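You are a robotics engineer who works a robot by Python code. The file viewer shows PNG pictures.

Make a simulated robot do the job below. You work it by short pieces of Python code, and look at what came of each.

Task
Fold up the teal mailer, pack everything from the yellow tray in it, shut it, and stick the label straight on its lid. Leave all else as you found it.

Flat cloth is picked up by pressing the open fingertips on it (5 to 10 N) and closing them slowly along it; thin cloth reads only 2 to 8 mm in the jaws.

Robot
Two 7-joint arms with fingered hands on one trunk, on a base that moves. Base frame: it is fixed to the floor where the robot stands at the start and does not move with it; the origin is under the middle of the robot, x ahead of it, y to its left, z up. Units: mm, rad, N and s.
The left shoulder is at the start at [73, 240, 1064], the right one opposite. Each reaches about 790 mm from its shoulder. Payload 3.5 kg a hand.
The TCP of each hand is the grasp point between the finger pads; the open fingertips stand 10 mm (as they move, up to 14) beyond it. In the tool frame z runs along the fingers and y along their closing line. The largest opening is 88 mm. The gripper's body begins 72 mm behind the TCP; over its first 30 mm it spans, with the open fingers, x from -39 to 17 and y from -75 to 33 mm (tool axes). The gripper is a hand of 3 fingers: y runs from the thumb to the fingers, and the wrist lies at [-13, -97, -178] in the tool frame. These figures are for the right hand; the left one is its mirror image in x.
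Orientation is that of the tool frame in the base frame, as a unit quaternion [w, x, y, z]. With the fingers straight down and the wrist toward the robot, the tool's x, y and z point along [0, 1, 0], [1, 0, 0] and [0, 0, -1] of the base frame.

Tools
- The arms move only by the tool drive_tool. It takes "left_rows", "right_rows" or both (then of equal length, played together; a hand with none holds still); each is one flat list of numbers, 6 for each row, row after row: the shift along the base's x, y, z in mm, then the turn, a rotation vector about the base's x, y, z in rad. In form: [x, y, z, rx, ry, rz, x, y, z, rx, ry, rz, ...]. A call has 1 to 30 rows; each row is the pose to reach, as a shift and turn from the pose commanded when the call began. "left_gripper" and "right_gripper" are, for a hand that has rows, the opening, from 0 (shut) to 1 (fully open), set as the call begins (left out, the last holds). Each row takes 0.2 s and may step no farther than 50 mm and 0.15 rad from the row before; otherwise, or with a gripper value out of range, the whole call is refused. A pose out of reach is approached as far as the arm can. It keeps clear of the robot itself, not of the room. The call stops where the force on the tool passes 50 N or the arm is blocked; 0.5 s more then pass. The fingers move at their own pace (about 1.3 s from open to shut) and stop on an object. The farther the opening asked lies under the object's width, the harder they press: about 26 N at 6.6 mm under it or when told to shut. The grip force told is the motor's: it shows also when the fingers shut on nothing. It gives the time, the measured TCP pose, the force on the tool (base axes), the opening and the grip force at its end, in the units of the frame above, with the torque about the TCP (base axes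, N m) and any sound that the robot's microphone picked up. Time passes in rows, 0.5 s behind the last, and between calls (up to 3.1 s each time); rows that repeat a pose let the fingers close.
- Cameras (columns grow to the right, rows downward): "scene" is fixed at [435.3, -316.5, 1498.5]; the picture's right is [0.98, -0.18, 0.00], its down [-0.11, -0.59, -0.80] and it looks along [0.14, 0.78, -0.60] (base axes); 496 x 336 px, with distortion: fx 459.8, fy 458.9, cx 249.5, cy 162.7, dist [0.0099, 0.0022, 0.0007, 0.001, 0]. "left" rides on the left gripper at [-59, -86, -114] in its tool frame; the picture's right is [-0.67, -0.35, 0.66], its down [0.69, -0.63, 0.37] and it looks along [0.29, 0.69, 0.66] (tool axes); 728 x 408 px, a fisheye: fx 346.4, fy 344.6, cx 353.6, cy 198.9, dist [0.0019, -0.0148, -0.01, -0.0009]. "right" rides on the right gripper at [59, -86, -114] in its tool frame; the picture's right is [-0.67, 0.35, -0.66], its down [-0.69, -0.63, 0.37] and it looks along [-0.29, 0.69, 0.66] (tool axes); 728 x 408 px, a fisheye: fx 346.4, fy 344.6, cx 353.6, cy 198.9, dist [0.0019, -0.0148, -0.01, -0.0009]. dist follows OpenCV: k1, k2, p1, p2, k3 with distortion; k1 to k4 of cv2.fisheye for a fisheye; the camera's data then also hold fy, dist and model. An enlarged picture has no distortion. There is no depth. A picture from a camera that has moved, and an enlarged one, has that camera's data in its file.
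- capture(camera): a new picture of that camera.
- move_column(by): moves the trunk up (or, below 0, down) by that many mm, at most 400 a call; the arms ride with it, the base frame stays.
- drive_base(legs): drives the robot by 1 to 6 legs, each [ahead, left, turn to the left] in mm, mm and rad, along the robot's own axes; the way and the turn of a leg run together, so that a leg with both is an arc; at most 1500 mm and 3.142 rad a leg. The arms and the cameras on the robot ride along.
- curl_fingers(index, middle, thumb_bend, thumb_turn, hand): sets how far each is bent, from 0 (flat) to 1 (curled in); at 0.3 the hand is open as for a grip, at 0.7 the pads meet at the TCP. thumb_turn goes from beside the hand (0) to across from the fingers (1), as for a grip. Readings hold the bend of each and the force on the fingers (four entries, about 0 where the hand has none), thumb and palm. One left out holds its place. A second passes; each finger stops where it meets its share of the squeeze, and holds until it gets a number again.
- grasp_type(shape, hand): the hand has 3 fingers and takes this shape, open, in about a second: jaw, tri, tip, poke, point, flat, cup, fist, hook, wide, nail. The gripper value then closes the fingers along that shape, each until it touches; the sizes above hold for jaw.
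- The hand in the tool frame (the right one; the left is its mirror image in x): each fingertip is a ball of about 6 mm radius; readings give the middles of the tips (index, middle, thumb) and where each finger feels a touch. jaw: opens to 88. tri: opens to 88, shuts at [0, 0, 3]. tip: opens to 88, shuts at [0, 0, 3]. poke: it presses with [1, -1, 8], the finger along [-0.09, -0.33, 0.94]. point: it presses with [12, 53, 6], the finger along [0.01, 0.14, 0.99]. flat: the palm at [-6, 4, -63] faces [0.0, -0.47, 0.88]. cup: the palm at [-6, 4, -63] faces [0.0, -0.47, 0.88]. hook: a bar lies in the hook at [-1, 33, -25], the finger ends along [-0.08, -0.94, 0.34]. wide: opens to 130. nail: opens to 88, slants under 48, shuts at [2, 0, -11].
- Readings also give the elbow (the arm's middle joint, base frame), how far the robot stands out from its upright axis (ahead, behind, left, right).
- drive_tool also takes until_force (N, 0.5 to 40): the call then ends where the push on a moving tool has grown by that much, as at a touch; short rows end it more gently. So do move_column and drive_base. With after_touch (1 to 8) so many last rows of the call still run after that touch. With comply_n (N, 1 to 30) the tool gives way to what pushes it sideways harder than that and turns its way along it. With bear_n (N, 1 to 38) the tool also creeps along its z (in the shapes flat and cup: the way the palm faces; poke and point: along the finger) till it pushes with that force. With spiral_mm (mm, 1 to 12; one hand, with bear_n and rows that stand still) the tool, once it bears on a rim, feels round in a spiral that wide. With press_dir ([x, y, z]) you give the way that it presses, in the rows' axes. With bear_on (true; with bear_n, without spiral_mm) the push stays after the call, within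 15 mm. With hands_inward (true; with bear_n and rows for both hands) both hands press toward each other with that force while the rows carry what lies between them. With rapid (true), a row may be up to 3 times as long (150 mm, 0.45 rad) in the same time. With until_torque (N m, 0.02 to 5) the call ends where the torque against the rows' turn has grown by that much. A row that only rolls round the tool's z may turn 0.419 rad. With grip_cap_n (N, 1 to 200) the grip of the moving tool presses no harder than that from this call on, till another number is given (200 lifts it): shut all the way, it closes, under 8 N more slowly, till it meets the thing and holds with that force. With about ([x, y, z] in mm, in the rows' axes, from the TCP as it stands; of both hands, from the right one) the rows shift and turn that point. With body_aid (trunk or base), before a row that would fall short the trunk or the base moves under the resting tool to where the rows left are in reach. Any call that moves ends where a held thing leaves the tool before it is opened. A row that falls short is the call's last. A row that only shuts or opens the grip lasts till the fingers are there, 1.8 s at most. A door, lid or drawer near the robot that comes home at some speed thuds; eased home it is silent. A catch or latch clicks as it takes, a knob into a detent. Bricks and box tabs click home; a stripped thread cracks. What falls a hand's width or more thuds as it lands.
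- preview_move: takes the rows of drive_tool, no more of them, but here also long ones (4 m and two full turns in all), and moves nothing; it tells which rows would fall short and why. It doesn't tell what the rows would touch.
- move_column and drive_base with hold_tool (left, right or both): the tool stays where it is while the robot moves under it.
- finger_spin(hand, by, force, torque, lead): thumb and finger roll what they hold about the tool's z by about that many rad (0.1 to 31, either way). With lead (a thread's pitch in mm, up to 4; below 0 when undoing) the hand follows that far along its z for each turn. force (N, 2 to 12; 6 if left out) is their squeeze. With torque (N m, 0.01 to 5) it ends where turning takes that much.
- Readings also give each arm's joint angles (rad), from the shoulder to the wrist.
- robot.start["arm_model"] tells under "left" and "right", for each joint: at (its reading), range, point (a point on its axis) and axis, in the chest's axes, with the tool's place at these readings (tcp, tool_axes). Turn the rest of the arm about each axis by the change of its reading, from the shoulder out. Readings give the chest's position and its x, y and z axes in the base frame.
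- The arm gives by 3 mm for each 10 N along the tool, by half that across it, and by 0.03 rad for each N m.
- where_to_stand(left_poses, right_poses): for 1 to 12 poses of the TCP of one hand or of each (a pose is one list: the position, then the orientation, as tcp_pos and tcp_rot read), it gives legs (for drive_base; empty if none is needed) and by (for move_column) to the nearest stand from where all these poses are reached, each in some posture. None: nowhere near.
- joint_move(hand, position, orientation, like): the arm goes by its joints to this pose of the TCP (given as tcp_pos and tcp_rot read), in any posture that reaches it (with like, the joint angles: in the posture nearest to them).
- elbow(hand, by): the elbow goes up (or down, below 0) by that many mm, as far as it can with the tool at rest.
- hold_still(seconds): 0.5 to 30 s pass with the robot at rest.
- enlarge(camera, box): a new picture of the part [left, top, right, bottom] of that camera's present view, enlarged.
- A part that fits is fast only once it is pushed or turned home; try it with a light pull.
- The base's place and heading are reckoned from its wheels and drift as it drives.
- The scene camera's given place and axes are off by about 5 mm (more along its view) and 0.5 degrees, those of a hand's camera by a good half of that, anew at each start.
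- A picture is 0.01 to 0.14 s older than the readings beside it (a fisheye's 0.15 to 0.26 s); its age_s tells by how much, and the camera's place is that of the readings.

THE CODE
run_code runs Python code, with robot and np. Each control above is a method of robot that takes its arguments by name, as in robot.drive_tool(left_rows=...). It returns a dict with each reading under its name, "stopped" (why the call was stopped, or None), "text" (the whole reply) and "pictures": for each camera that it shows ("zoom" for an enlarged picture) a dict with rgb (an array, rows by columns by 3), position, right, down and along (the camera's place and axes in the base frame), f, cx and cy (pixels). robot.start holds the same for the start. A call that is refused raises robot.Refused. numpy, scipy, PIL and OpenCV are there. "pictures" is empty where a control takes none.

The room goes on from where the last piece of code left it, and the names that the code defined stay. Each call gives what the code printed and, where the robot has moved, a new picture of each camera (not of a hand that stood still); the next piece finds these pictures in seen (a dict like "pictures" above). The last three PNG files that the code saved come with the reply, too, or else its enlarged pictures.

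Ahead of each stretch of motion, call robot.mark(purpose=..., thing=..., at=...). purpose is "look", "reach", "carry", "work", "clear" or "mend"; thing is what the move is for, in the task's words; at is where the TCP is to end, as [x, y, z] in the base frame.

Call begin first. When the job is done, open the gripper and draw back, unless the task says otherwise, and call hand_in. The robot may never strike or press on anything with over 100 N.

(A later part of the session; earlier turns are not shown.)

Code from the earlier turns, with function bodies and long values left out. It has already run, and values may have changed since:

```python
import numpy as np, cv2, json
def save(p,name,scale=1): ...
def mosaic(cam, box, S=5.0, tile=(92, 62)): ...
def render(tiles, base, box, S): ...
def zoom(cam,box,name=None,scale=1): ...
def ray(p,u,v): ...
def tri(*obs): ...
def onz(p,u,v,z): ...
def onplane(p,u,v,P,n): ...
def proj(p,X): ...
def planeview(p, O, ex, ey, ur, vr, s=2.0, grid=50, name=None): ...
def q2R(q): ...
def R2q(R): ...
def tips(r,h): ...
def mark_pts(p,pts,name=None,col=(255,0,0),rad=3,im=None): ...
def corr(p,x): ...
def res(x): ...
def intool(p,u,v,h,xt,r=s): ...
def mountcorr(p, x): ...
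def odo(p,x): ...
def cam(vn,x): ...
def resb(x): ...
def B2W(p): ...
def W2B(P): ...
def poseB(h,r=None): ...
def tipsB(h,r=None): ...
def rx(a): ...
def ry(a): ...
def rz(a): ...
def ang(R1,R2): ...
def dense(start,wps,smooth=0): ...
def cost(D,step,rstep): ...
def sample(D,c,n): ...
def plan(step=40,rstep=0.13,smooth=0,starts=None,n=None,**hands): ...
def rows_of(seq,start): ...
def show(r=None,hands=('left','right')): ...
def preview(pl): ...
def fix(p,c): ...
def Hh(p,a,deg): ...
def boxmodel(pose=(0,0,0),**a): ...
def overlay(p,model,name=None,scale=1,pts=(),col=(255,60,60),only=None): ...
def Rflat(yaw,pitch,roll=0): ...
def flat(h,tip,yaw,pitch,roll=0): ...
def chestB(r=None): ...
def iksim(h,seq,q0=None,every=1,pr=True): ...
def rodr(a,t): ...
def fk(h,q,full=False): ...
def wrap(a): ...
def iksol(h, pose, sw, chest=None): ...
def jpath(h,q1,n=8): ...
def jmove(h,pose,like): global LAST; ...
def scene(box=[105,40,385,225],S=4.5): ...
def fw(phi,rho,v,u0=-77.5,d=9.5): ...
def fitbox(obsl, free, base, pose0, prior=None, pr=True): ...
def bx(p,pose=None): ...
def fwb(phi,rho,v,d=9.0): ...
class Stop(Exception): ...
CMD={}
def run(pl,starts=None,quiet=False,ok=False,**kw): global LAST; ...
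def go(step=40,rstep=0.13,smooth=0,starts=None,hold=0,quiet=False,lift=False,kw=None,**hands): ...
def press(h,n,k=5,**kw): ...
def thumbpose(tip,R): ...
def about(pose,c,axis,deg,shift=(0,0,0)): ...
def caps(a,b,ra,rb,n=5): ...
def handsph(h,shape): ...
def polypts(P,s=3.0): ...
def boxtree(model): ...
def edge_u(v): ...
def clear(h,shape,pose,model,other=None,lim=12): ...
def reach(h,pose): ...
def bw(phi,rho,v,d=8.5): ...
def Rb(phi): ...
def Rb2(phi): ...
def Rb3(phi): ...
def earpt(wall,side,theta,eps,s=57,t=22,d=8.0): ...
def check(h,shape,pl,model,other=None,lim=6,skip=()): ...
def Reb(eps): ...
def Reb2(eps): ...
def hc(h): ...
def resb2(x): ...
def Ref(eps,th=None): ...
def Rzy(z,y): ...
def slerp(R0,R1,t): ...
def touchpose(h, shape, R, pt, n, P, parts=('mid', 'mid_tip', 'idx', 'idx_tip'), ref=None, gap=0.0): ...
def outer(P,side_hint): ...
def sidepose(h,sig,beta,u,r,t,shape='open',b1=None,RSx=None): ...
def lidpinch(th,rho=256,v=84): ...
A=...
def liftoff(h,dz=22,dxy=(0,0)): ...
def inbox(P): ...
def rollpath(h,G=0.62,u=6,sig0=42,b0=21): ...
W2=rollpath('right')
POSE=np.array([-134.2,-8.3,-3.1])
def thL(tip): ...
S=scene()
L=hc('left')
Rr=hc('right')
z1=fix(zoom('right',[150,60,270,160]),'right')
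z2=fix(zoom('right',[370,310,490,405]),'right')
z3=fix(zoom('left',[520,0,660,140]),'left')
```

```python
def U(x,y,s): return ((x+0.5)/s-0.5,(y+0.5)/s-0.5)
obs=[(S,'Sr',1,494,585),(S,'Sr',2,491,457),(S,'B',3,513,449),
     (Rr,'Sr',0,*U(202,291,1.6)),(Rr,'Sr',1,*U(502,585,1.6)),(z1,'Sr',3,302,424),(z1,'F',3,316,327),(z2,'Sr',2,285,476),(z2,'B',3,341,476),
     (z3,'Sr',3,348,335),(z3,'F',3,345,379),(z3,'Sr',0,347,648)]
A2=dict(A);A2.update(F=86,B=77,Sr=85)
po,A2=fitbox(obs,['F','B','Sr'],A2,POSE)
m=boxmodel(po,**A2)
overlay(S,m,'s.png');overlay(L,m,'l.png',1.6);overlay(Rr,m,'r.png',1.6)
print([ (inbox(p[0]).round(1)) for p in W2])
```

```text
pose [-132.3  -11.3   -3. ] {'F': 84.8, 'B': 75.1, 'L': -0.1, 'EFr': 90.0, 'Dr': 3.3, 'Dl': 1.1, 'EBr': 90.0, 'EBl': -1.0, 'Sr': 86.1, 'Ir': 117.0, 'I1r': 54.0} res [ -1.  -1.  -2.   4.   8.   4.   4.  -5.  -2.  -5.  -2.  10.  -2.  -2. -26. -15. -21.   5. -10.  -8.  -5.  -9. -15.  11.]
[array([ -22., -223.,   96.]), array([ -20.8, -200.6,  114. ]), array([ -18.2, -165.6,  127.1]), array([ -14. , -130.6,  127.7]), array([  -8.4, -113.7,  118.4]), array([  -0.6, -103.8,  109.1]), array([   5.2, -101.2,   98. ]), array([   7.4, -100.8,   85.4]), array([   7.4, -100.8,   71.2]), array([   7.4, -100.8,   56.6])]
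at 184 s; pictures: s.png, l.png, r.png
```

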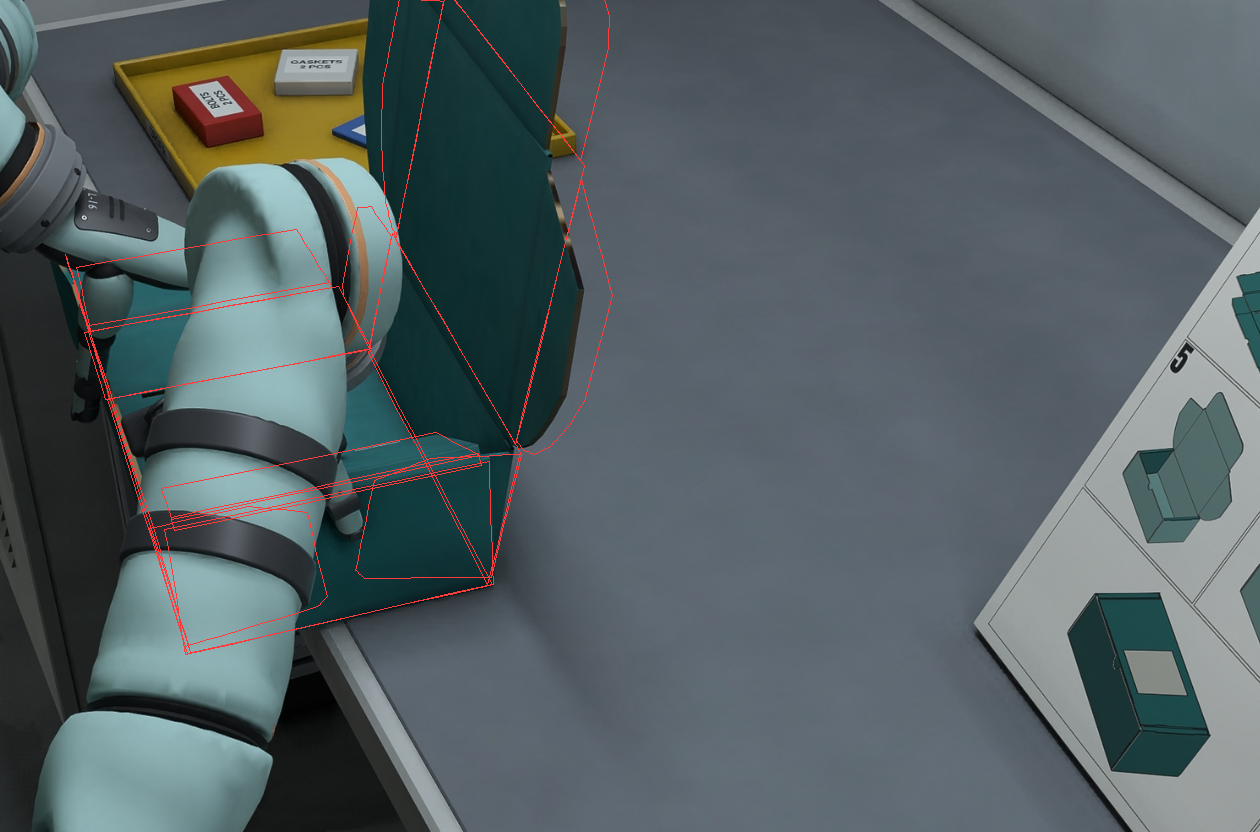

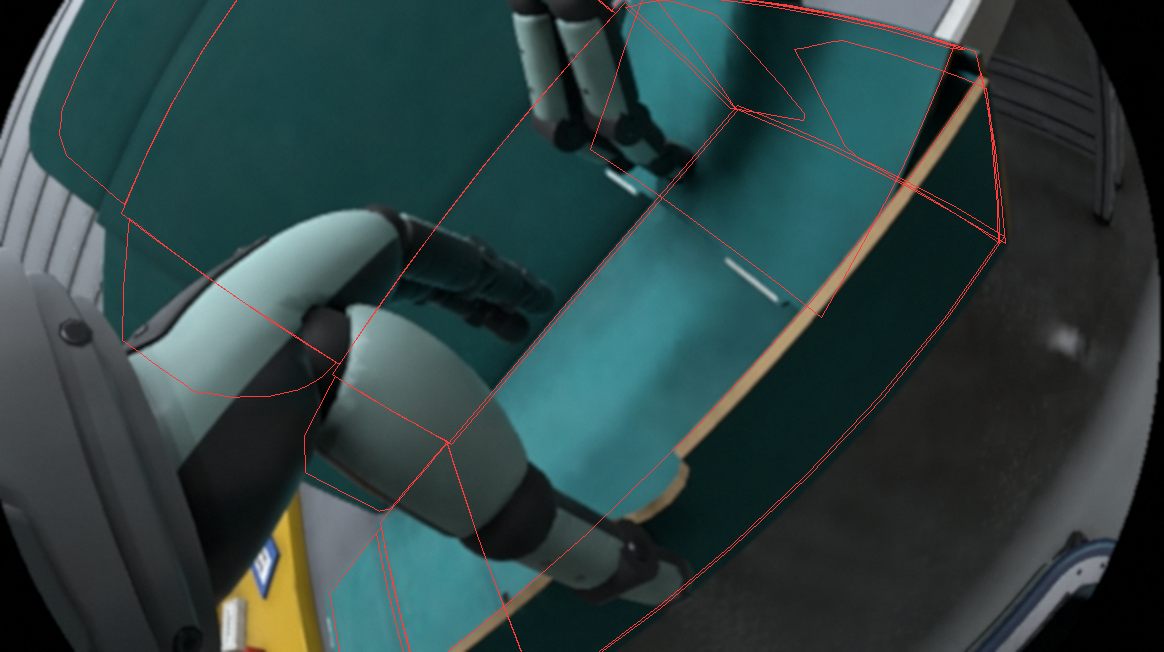

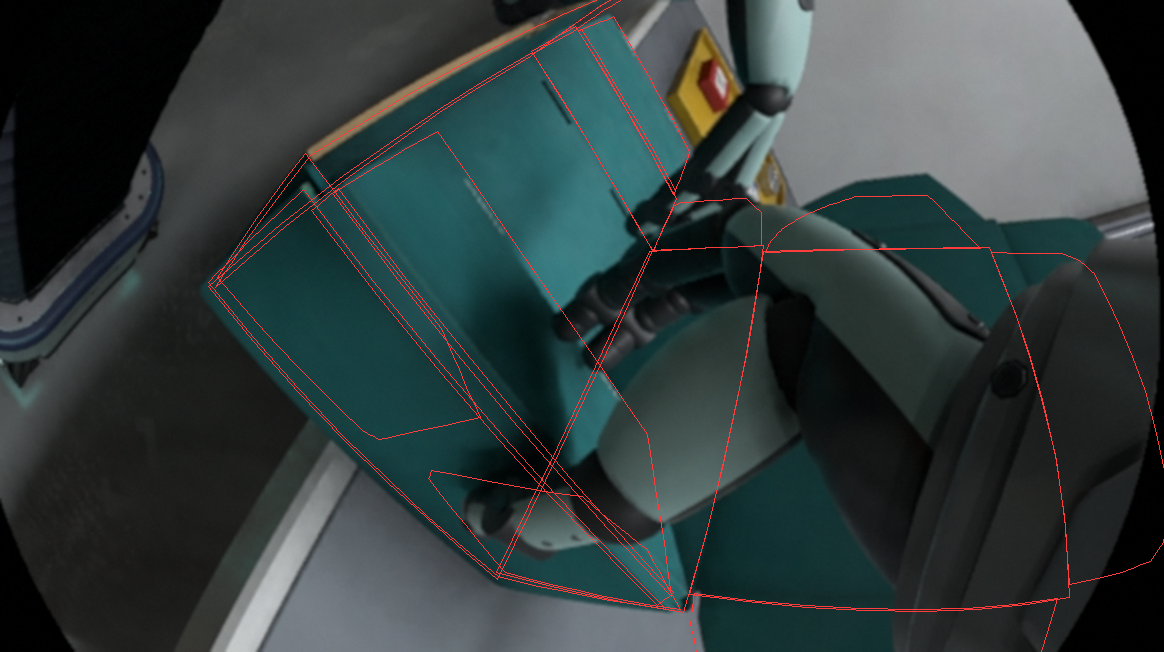

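```python
obs2=obs+[(S,'L',3,548,156),(S,'Dr',5,582,290),(S,'L',3,548,156),(L,'L',2,*U(99,213,1.6)),(Rr,'L',2,*U(1000,221,1.6))]
po,A2=fitbox(obs2,['F','B','Sr'],A2,POSE)
A2['Ir']=128;A2['I1r']=58
m=boxmodel(po,**A2)
overlay(S,m,'s.png');overlay(L,m,'l.png',1.6);overlay(Rr,m,'r.png',1.6)
```

```text
pose [-132.2  -11.3   -2.9] {'F': 84.6, 'B': 78.0, 'L': -0.1, 'EFr': 90.0, 'Dr': 3.3, 'Dl': 1.1, 'EBr': 90.0, 'EBl': -1.0, 'Sr': 86.1, 'Ir': 117.0, 'I1r': 54.0} res [ -0.  -1.  -1.   4.   0.   3.   4.  -5.  -2.  -5.   0.  16.  -3.  -1. -24. -15. -27. -14. -12.  -9.  -5.  -9. -16.  10.  14.   8. -12. 112.  14.
   8.   7.   4.  -6.   6.]
at 184 s; pictures: s.png, l.png, r.png
```

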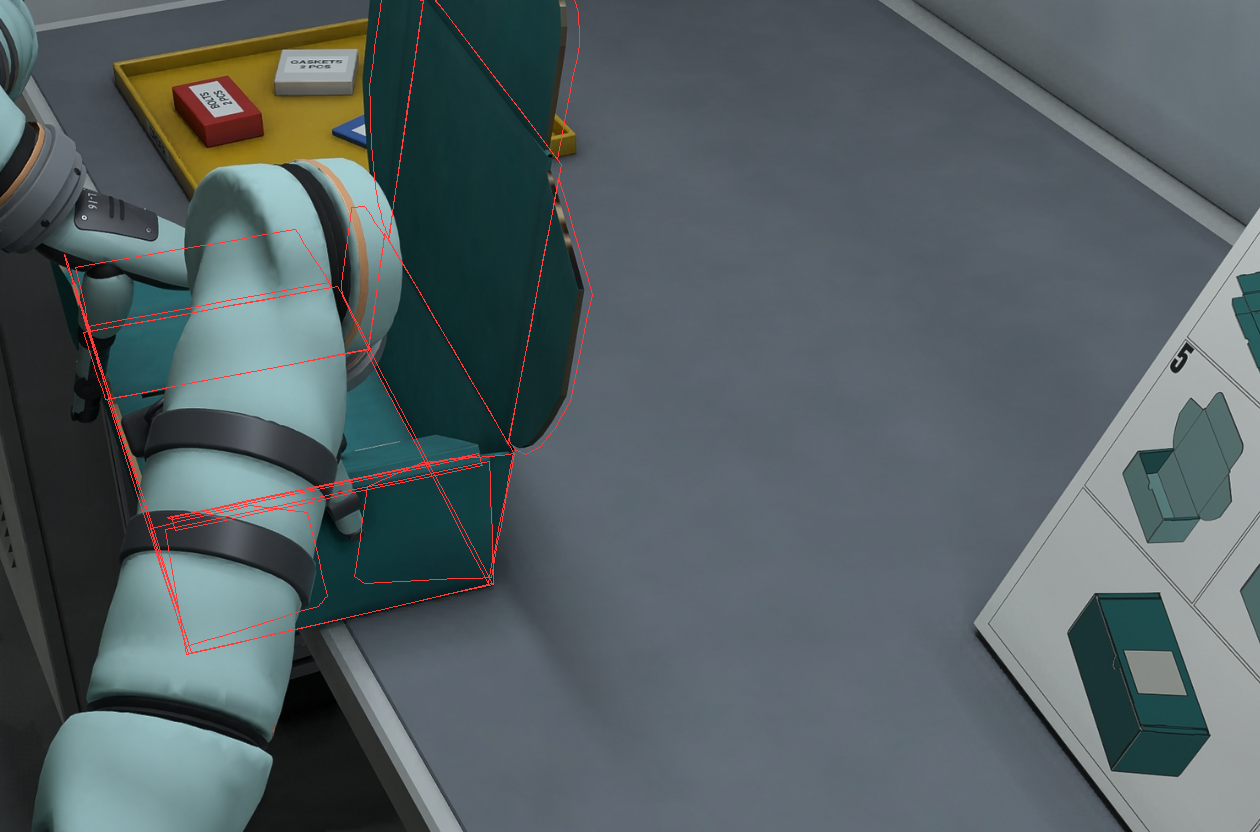

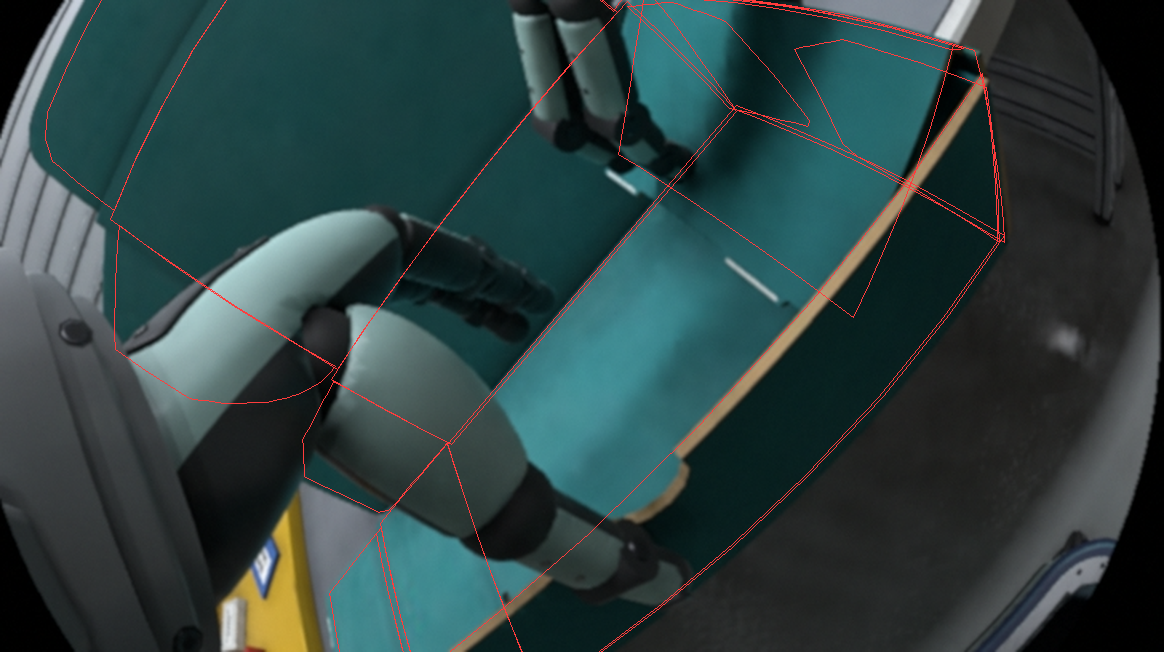

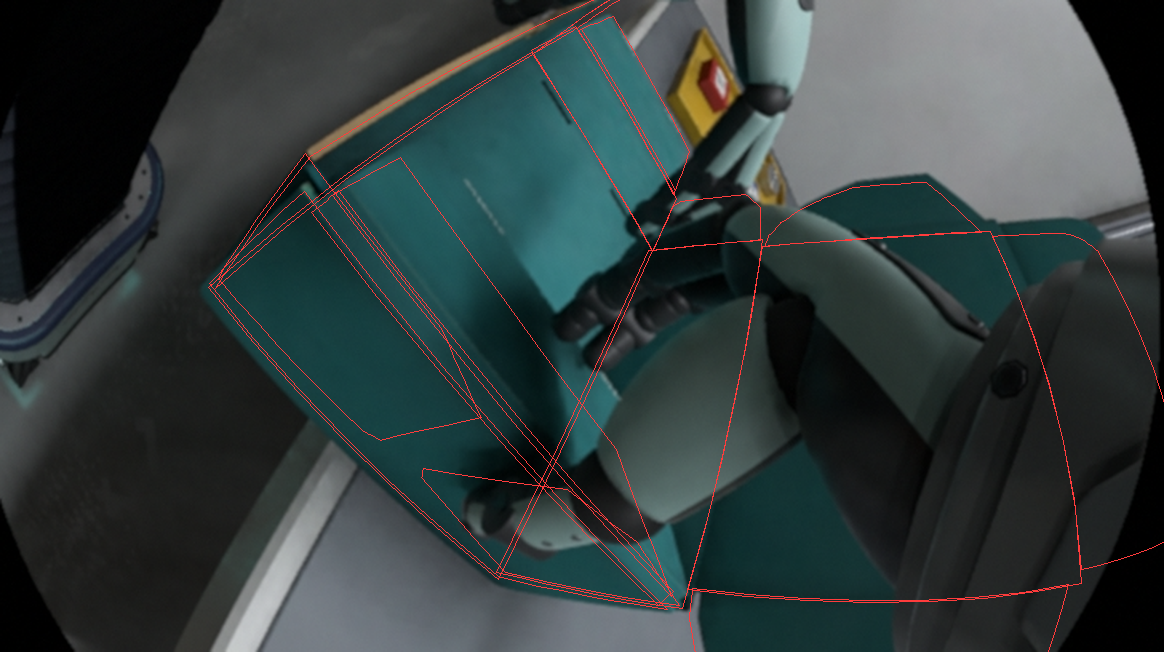

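```python
POSE=np.array(po);A.update(A2);A['Ir']=114;A['B']=79
pl_,Rl_=poseB('left');pr_,Rr_=poseB('right')
print(inbox(pl_),inbox(pr_))
tl=pl_+rz(POSE[2])@np.array([5,0,0.])
tr=bx((7,-101,44))
robot.mark(purpose='work',thing='right inner wall of the teal mailer',at=B2W(tr).tolist())
rowsL=[(pl_+(tl-pl_)*min(1,(i+1)/2),Rl_) for i in range(8)]
rowsR=[(pr_+(tr-pr_)*max(0,(i-1)/6),Rr_) for i in range(8)]
r=run({'left':rowsL,'right':rowsR},until_force=8)
print(inbox(poseB('right')[0]))
S=scene();L=hc('left');Rr=hc('right')
m=boxmodel(POSE,**dict(A,F=90,Ir=135,I1r=62))
overlay(S,m,'s.png');overlay(L,m,'l.png',1.6);overlay(Rr,m,'r.png',1.6)
```

```text
[-42.4345  10.7282  65.1   ] [  6.9054 -97.5642  64.4   ]
t 185.8 stopped stopped in row 8 (right hand): the force on the tool changed by as much as was asked; the commanded pose now lies on the row's line, as far along as the tool got []
left tcp [-169.9    0.3   64. ] y [ 0.99 -0.16  0.07] z [ 0.06 -0.01 -1.  ] F [-0.5  0.5  0.6] w 81.2 ff [0.1, 0.0, 0.0, 0.0, 0.4, 0.0]
   tips [[-122.4, -11.5, 65.4], [-119.2, 1.6, 64.2], [-219.1, 8.1, 59.6]] q [1.154, 0.499, -1.105, 2.241, 1.354, -2.363, 2.339] elbow [-232.  304.  169.]
right tcp [-132.5 -110.    53.2] y [0.05 1.   0.01] z [ 0.2  -0.   -0.98] F [1.2 0.6 2.8] w 54.9 ff [3.1, 0.0, 0.0, 0.0, 0.1, 0.0]
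   tips [[-134.6, -75.1, 48.5], [-122.0, -78.0, 52.5], [-133.8, -143.9, 50.4]] q [0.653, 0.682, -0.38, 2.086, 1.733, -1.759, -0.066] elbow [-335. -395.   96.]
  >> ['left_touch: [-, -, [0.9, -37.9, -15.2]]', 'right_touch: [[6.7, 31.5, 7.3], -, -]', "left joints allow a turn about the tool's z of: [5.76, -0.349]", "right joints allow a turn about the tool's z of: [1.745, -2.967]", "stopped in row 8 (right hand): the force on the tool changed by as much as was asked; the commanded pose now lies on the row's line, as far along as the tool got"]
[  4.6884 -98.5865  53.2   ]
at 186 s; pictures: scene, right, left, s.png, l.png, r.png
```

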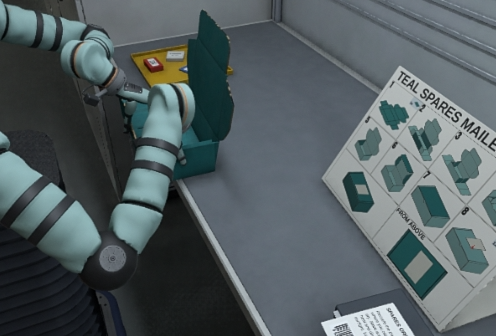

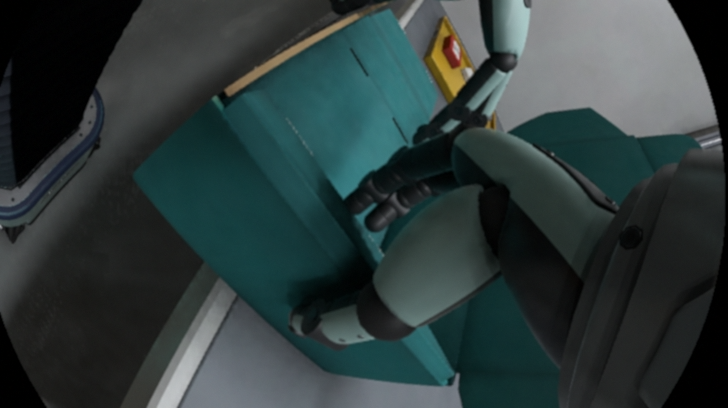

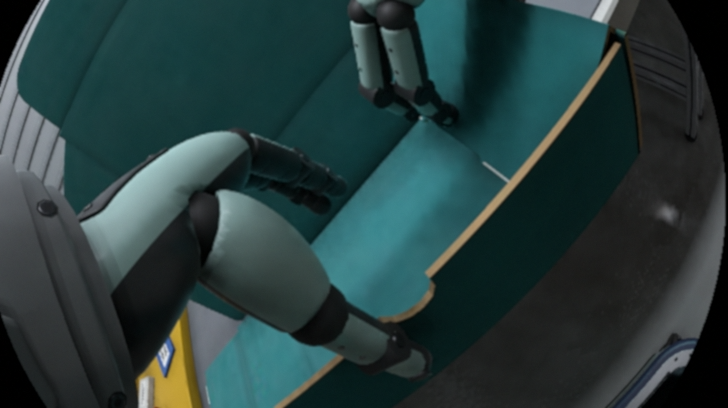

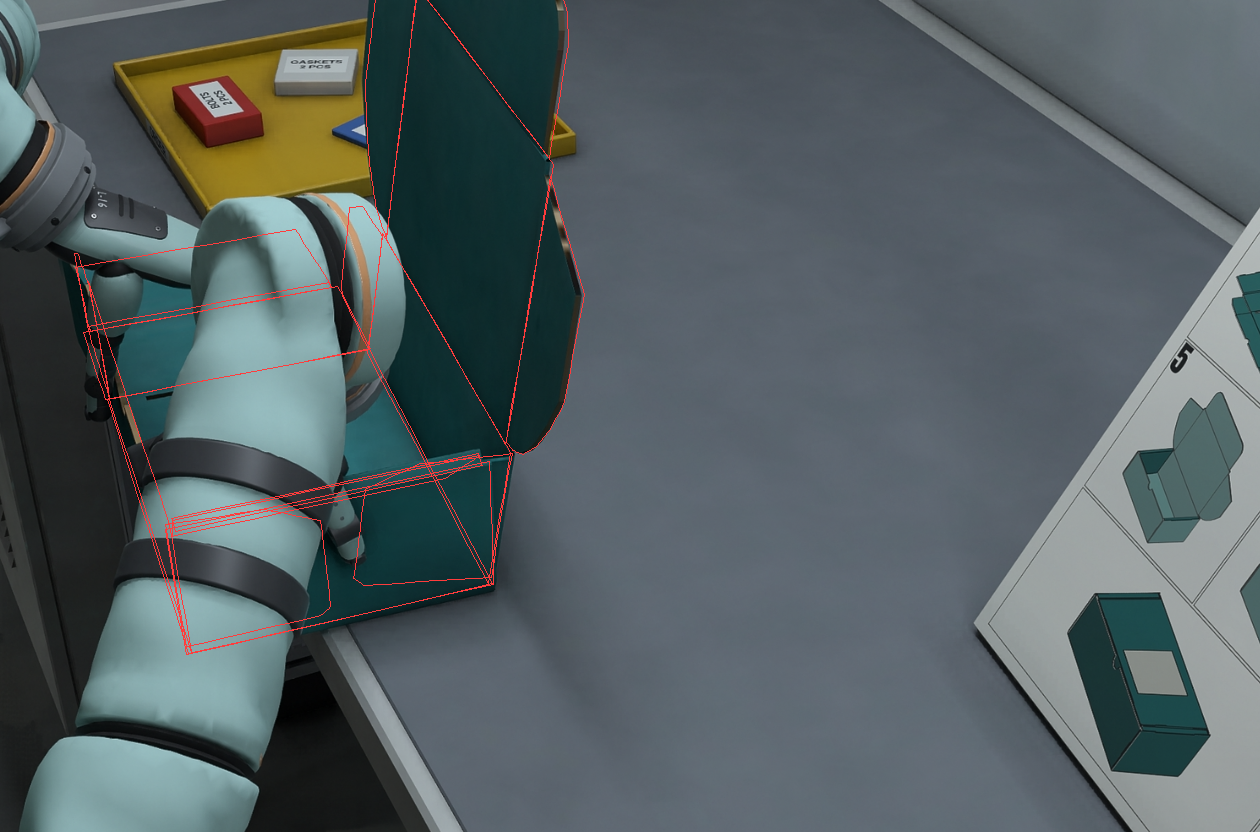

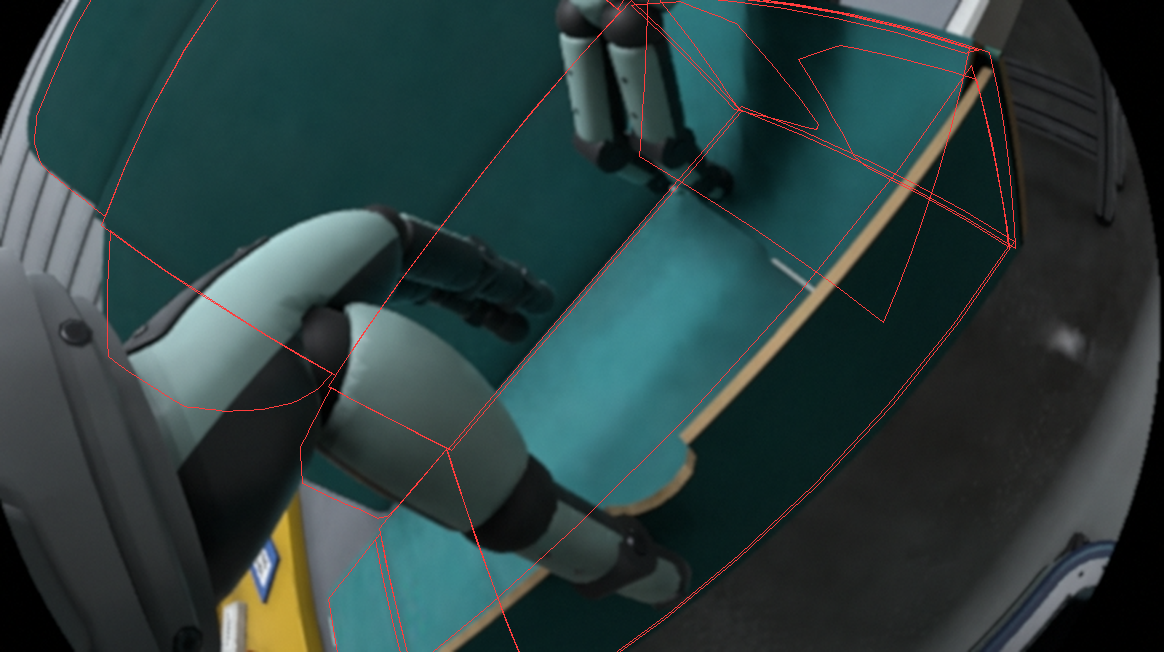

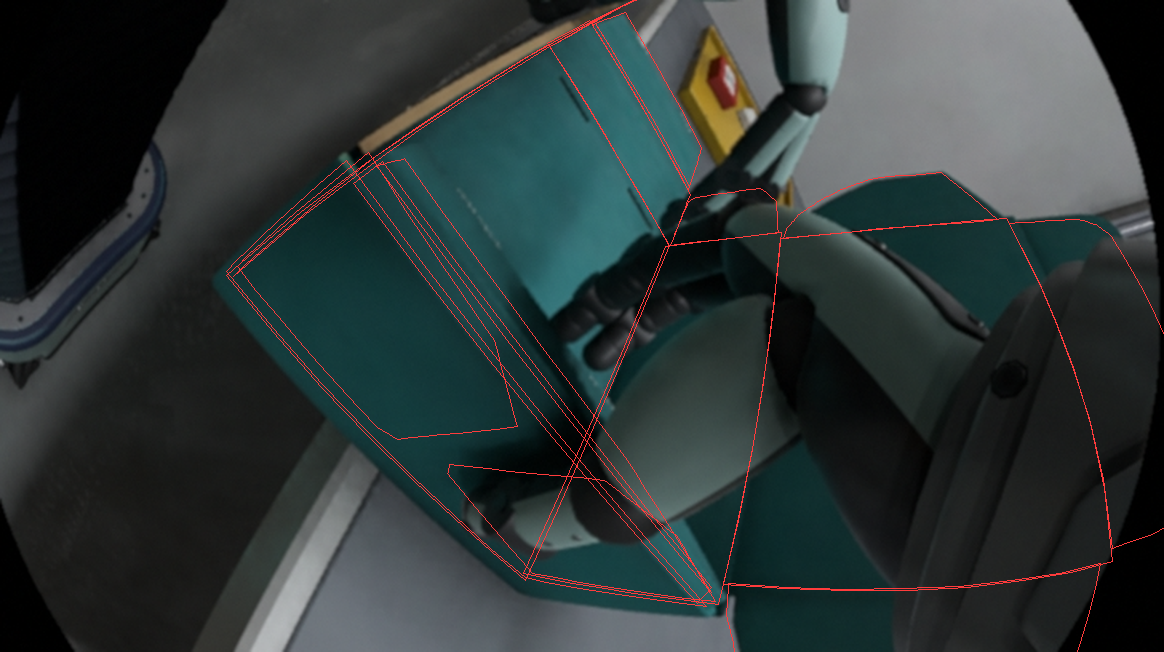

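```python
z1=fix(zoom('right',[180,55,280,140]),'right');save(z1,'z1.png')
z2=fix(zoom('right',[400,330,490,405]),'right');save(z2,'z2.png')
z3=fix(zoom('left',[565,0,655,90]),'left');save(z3,'z3.png')
```

```text
at 186 s; pictures: z1.png, z2.png, z3.png
```

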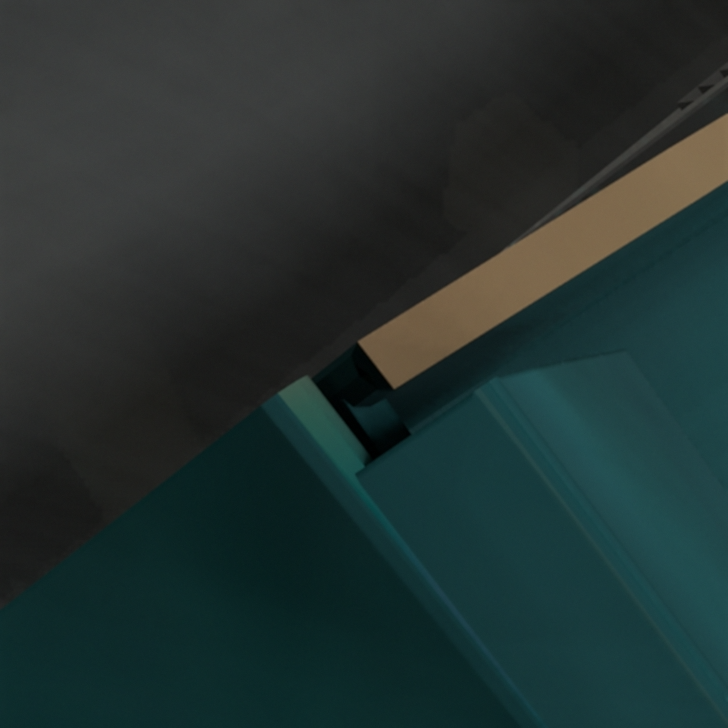

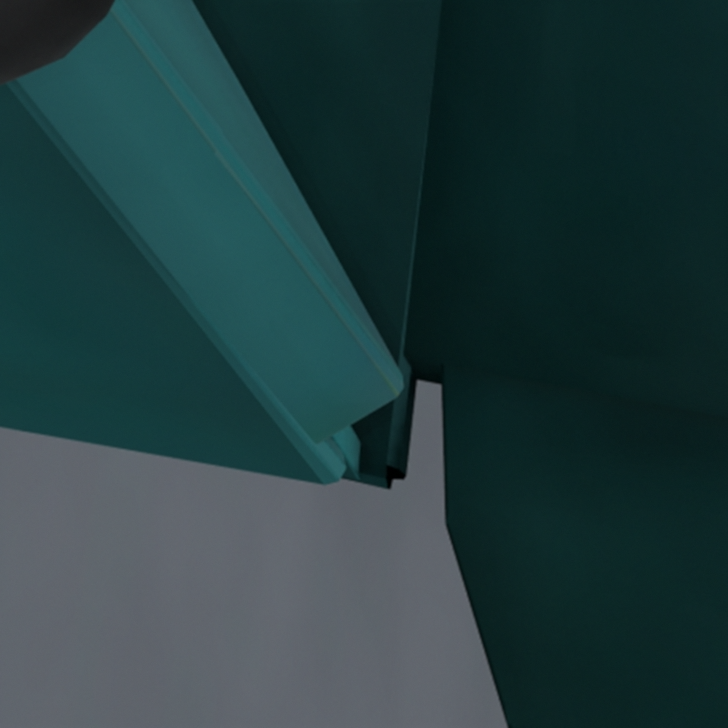

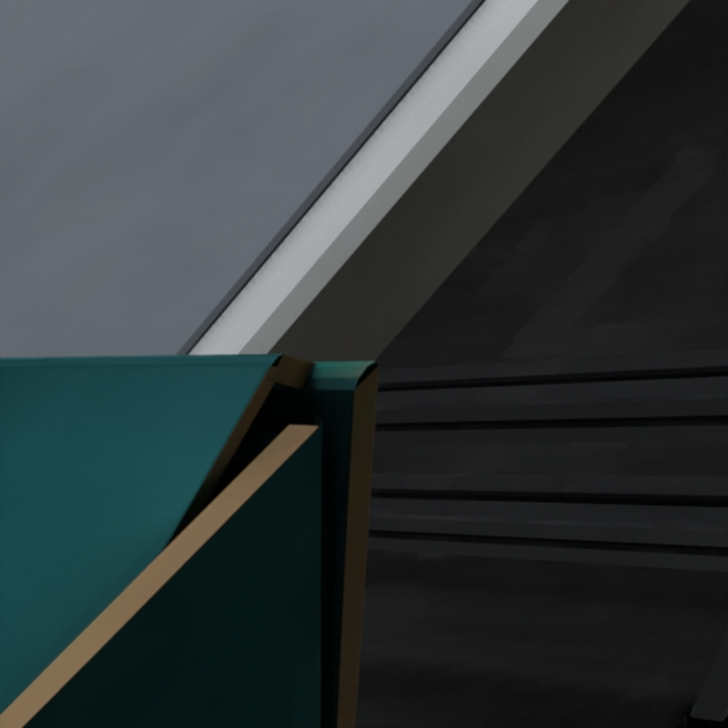

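```python
obs=[(S,'Sr',1,495,589),(S,'B',3,513,452),(S,'L',3,548,157),
     (Rr,'Sr',0,*U(214,281,1.6)),(Rr,'Sr',1,*U(526,592,1.6)),(z1,'Sr',3,290,390),(z1,'F',3,377,365),(z2,'Sr',2,335,476),(z2,'B',3,397,480),
     (z3,'Sr',3,365,380),(z3,'F',3,305,427),(L,'Sr',0,*U(1020,245,1.6)),(L,'L',2,*U(101,220,1.6))]
po,A2=fitbox(obs,['F','B','Sr'],A,POSE)
POSE=np.array(po);A.update(A2);A['Ir']=126;A['I1r']=63
print(inbox(tipsB('right')).round(1),inbox(tipsB('left')).round(1),inbox(poseB('right')[0]))
m=boxmodel(POSE,**A)
print(inbox(m['Ir']).round(1),inbox(m['Sr']).round(1))
print(clear('right',0.62,poseB('right'),m,lim=8))
overlay(L,m,'l.png',1.6);overlay(Rr,m,'r.png',1.6)
```

```text
pose [-130.7  -14.2   -3.9] {'F': 88.4, 'B': 78.0, 'L': -0.1, 'EFr': 90.0, 'Dr': 3.3, 'Dl': 1.1, 'EBr': 90.0, 'EBl': -1.0, 'Sr': 86.5, 'Ir': 114.0, 'I1r': 58.0} res [  0.   0.   2.   5.  17.  12.   5.  -5.  -3.  -4.  -4.  11.  -7.  -6. -35. -11. -39.  -3. -24. -14. -18. -10.  -1.   0.   6.  -5.]
[[   0.3  -61.    48.5]
 [  13.1  -63.    52.5]
 [   5.8 -129.6   50.4]] [[  8.1   3.3  65.4]
 [ 10.4  16.6  64.2]
 [-89.6  16.2  59.6]] [  4.7892 -95.6429  53.2   ]
[[ -73.5 -120.3   79.1]
 [  73.5 -120.3   79.1]
 [  70.   -57.    38.8]
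 [ -70.   -57.    38.8]] [[ -77.5 -118.8   -1.4]
 [  77.5 -118.8   -1.4]
 [  77.5 -123.6   77.1]
 [ -77.5 -123.6   77.1]]
['mid_tip-Ir 2', 'idx_tip-Ir 0', 'idx-Ir 5', 'th_tip-Sr -0', 'th-Sr -3']
at 186 s; pictures: l.png, r.png
```

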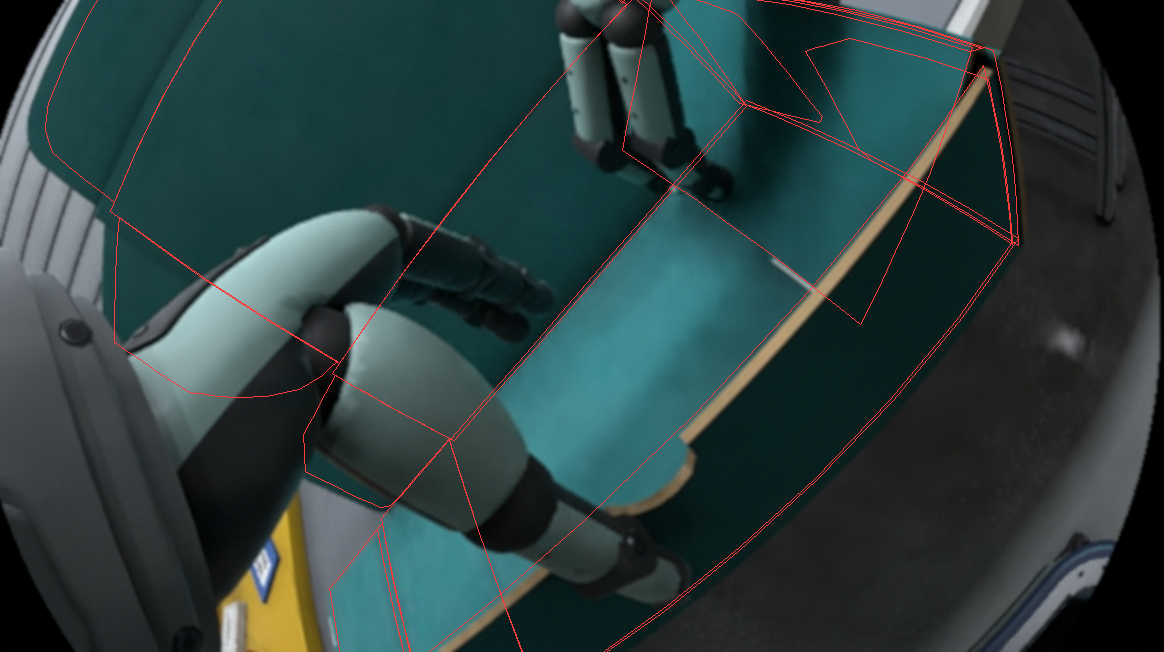

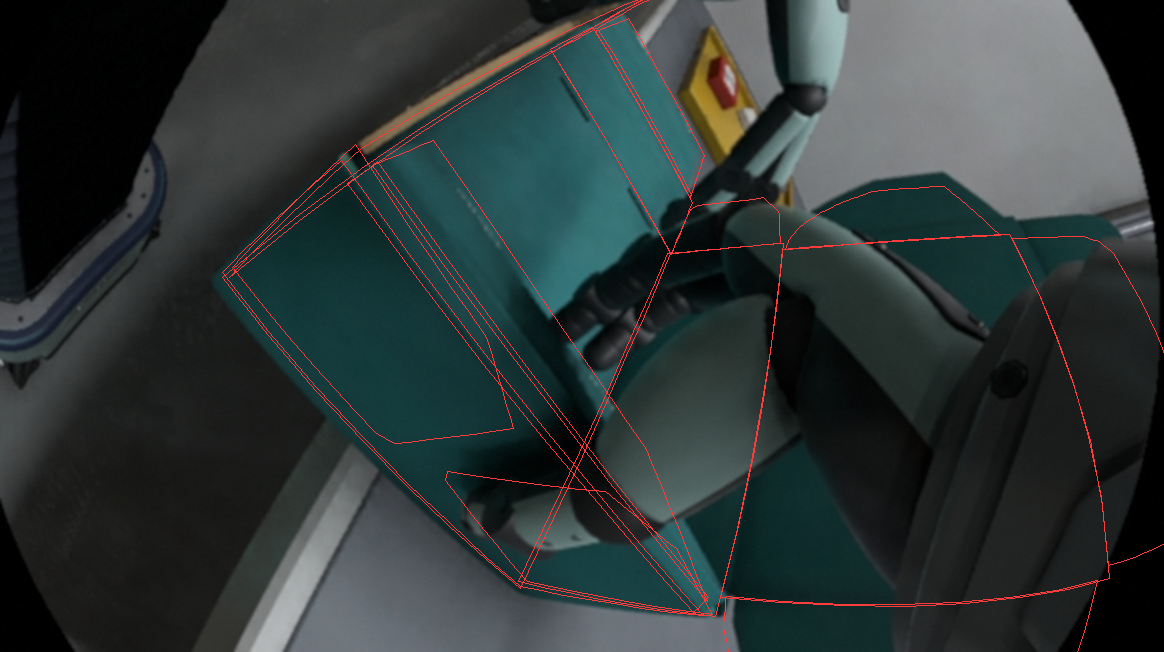

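```python
Z=rz(POSE[2])
pr_,Rr_=CMD['right']
tr=pr_+Z@np.array([0,3.5,-1.5])
robot.mark(purpose='work',thing='right side wall of the teal mailer',at=B2W(tr).tolist())
r=go(step=2,hold=2,right=[(tr,Rr_)])
z1=fix(zoom('right',[180,55,280,140]),'right');save(z1,'z1.png')
z3=fix(zoom('left',[565,0,655,90]),'left');save(z3,'z3.png')
```

```text
t 187.6 stopped None [('left_mean force', [-1.1, -0.1, 0.32]), ('right_mean force', [-0.1, -0.98, 1.53])]
right tcp [-131.6 -107.5   50.5] y [0.05 1.   0.  ] z [ 0.21 -0.01 -0.98] F [-0.4 -1.4  2. ] w 56.3 ff [1.3, 0.0, 0.1, 0.1, 0.9, 0.0]
   tips [[-133.3, -74.2, 47.1], [-121.0, -75.6, 49.7], [-132.9, -142.4, 47.1]] q [0.654, 0.674, -0.391, 2.082, 1.721, -1.758, -0.066] elbow [-333. -391.   94.]
  >> ['left_mean force: [-1.1, -0.1, 0.32]', 'left_touch: [-, -, [-1.1, -36.7, -14.5]]', 'right_mean force: [-0.1, -0.98, 1.53]', 'right_touch: [[4.5, 30.8, 6.8], -, [-0.3, -28.9, 3.6]]', "right joints allow a turn about the tool's z of: [1.571, -2.967]"]
at 188 s; pictures: scene, right, z1.png, z3.png
```

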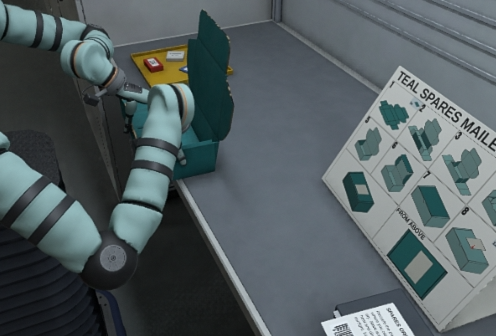

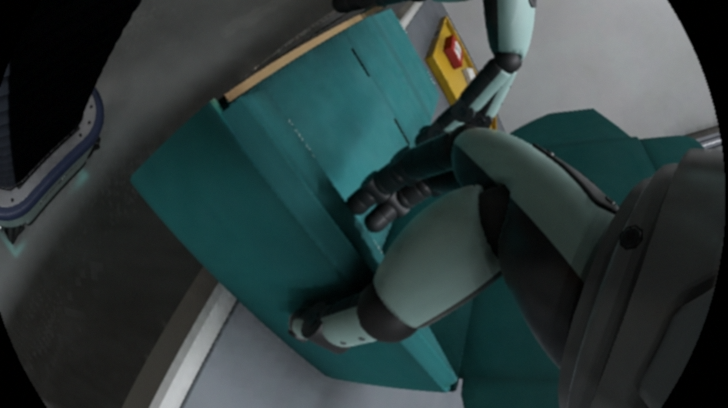

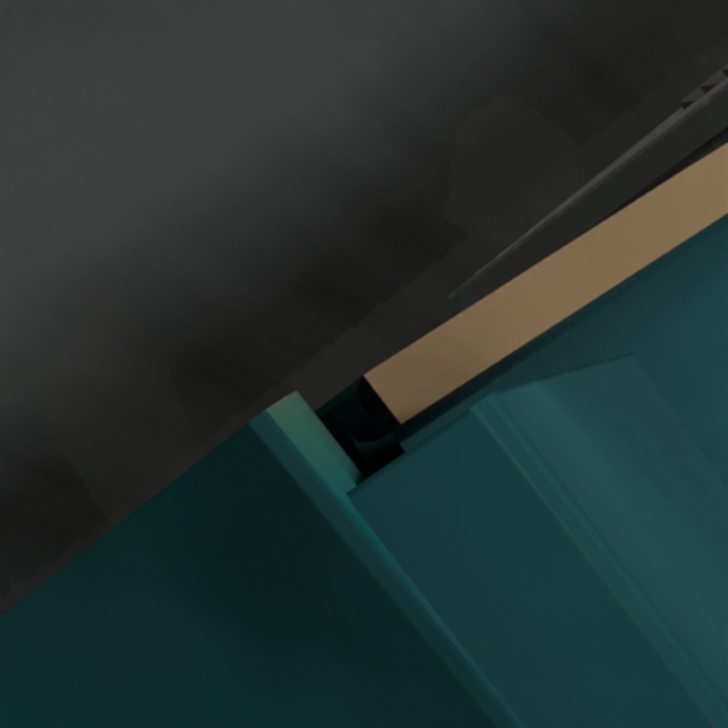

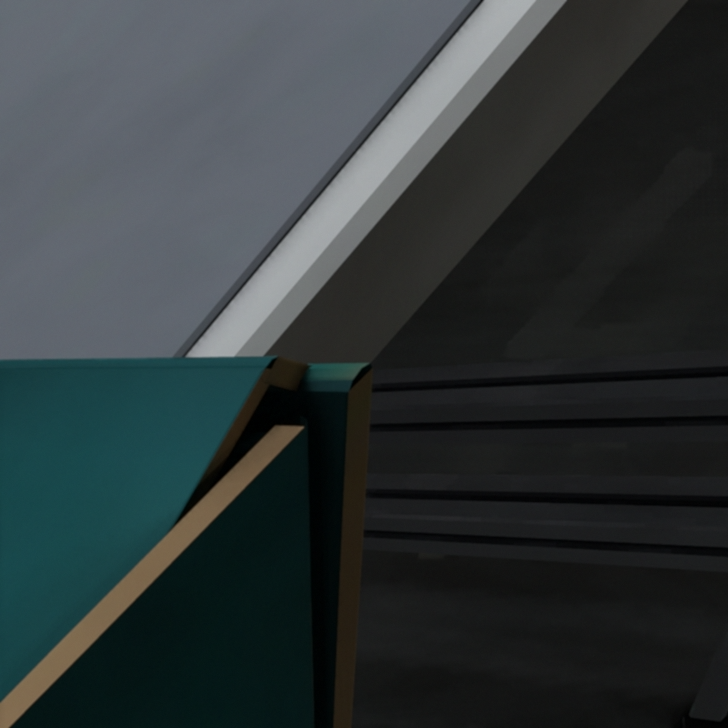

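```python
A.update(F=90,B=79)
m=boxmodel(POSE,**A)
pl_,Rl_=poseB('left')
LP=lidpinch(79)
pre=(LP[0]-LP[1][:,2]*55,LP[1])
wl=[(pl_+Z@np.array([-10,2,6.]),Rl_),(pl_+Z@np.array([-8,45,66.]),slerp(Rl_,LP[1],0.15)),(bx((40,150,200)),slerp(Rl_,LP[1],0.7)),pre,LP]
pl=plan(step=30,smooth=12,left=wl)
print(len(pl['left']),inbox(LP[0]),inbox(pre[0]))
check('left',0.8,pl['left'],m,(0.6,poseB('right')),lim=8)
print(preview(pl))
```

```text
14 [125.8471  84.     249.7966] [127.7062 138.1301 259.361 ]
left 9 392 ['mid_tip-Dl -1', 'mid-Dl 2']
14 rows: every row is in reach
left fingertips at the last pose, as now bent (base frame): [[568.0, 706.0, 1107.0], [566.0, 708.0, 1094.0], [471.0, 692.0, 1122.0]]
None
at 188 s; pictures: scene
```

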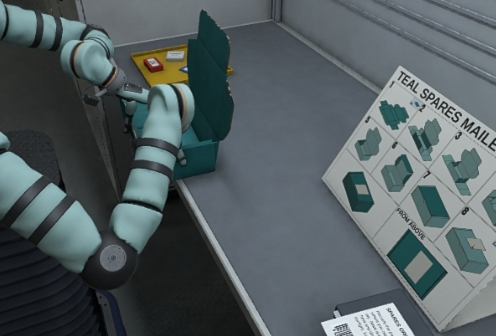

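```python
wl=[(pl_+Z@np.array([-10,2,6.]),Rl_),(pl_+Z@np.array([-8,45,66.]),slerp(Rl_,LP[1],0.15)),(bx((35,140,245)),slerp(Rl_,LP[1],0.7)),pre]
pl=plan(step=30,smooth=12,left=wl)
check('left',0.8,pl['left'],m,(0.6,poseB('right')),lim=10)
rowsL=[(pl_,Rl_)]*2+pl['left']
rowsR=[CMD['right']]*len(rowsL)
robot.mark(purpose='reach',thing='lid of the teal mailer',at=B2W(LP[0]).tolist())
r=run({'left':rowsL,'right':rowsR},starts={'right':CMD['right']},right_gripper=0.575,grip_cap_n=10)
z1=fix(zoom('right',[180,55,280,140]),'right');save(z1,'z1.png')
S=scene();L=hc('left');Rr=hc('right')
overlay(S,m,'s.png');overlay(L,m,'l.png',1.6,pts=[LP[0]])
```

```text
left 0 302 ['th_tip-F 9']
t 191.9 stopped None []
left tcp [  6.8 115.9 259.5] y [ 0.98 -0.07 -0.19] z [-0.1  -0.98 -0.17] F [-0.7 -0.  -0.1] w 80.9 ff [0.1, 0.1, 0.0, 0.0, 0.0, 0.0]
   tips [[55.1, 110.1, 254.1], [53.6, 111.2, 240.6], [-42.2, 118.0, 268.8]] q [0.831, 0.529, 0.021, 1.716, 1.749, -1.408, 1.543] elbow [-287.  357.  113.]
right tcp [-131.5 -107.2   50.7] y [ 0.05  1.   -0.  ] z [ 0.21 -0.01 -0.98] F [0.9 0.4 1.9] w 50.6 ff [1.8, 0.0, 0.1, 0.0, 0.2, 0.0]
   tips [[-133.8, -76.9, 46.8], [-120.3, -79.0, 49.8], [-132.6, -139.3, 48.4]] q [0.656, 0.675, -0.394, 2.087, 1.717, -1.761, -0.061] elbow [-335. -396.   96.]
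  >> ['right_touch: [[6.3, 27.2, 6.9], -, -]', "left joints allow a turn about the tool's z of: [2.094, -1.571]", "right joints allow a turn about the tool's z of: [2.094, -4.189]"]
at 196 s; pictures: scene, right, left, z1.png, s.png, l.png
```

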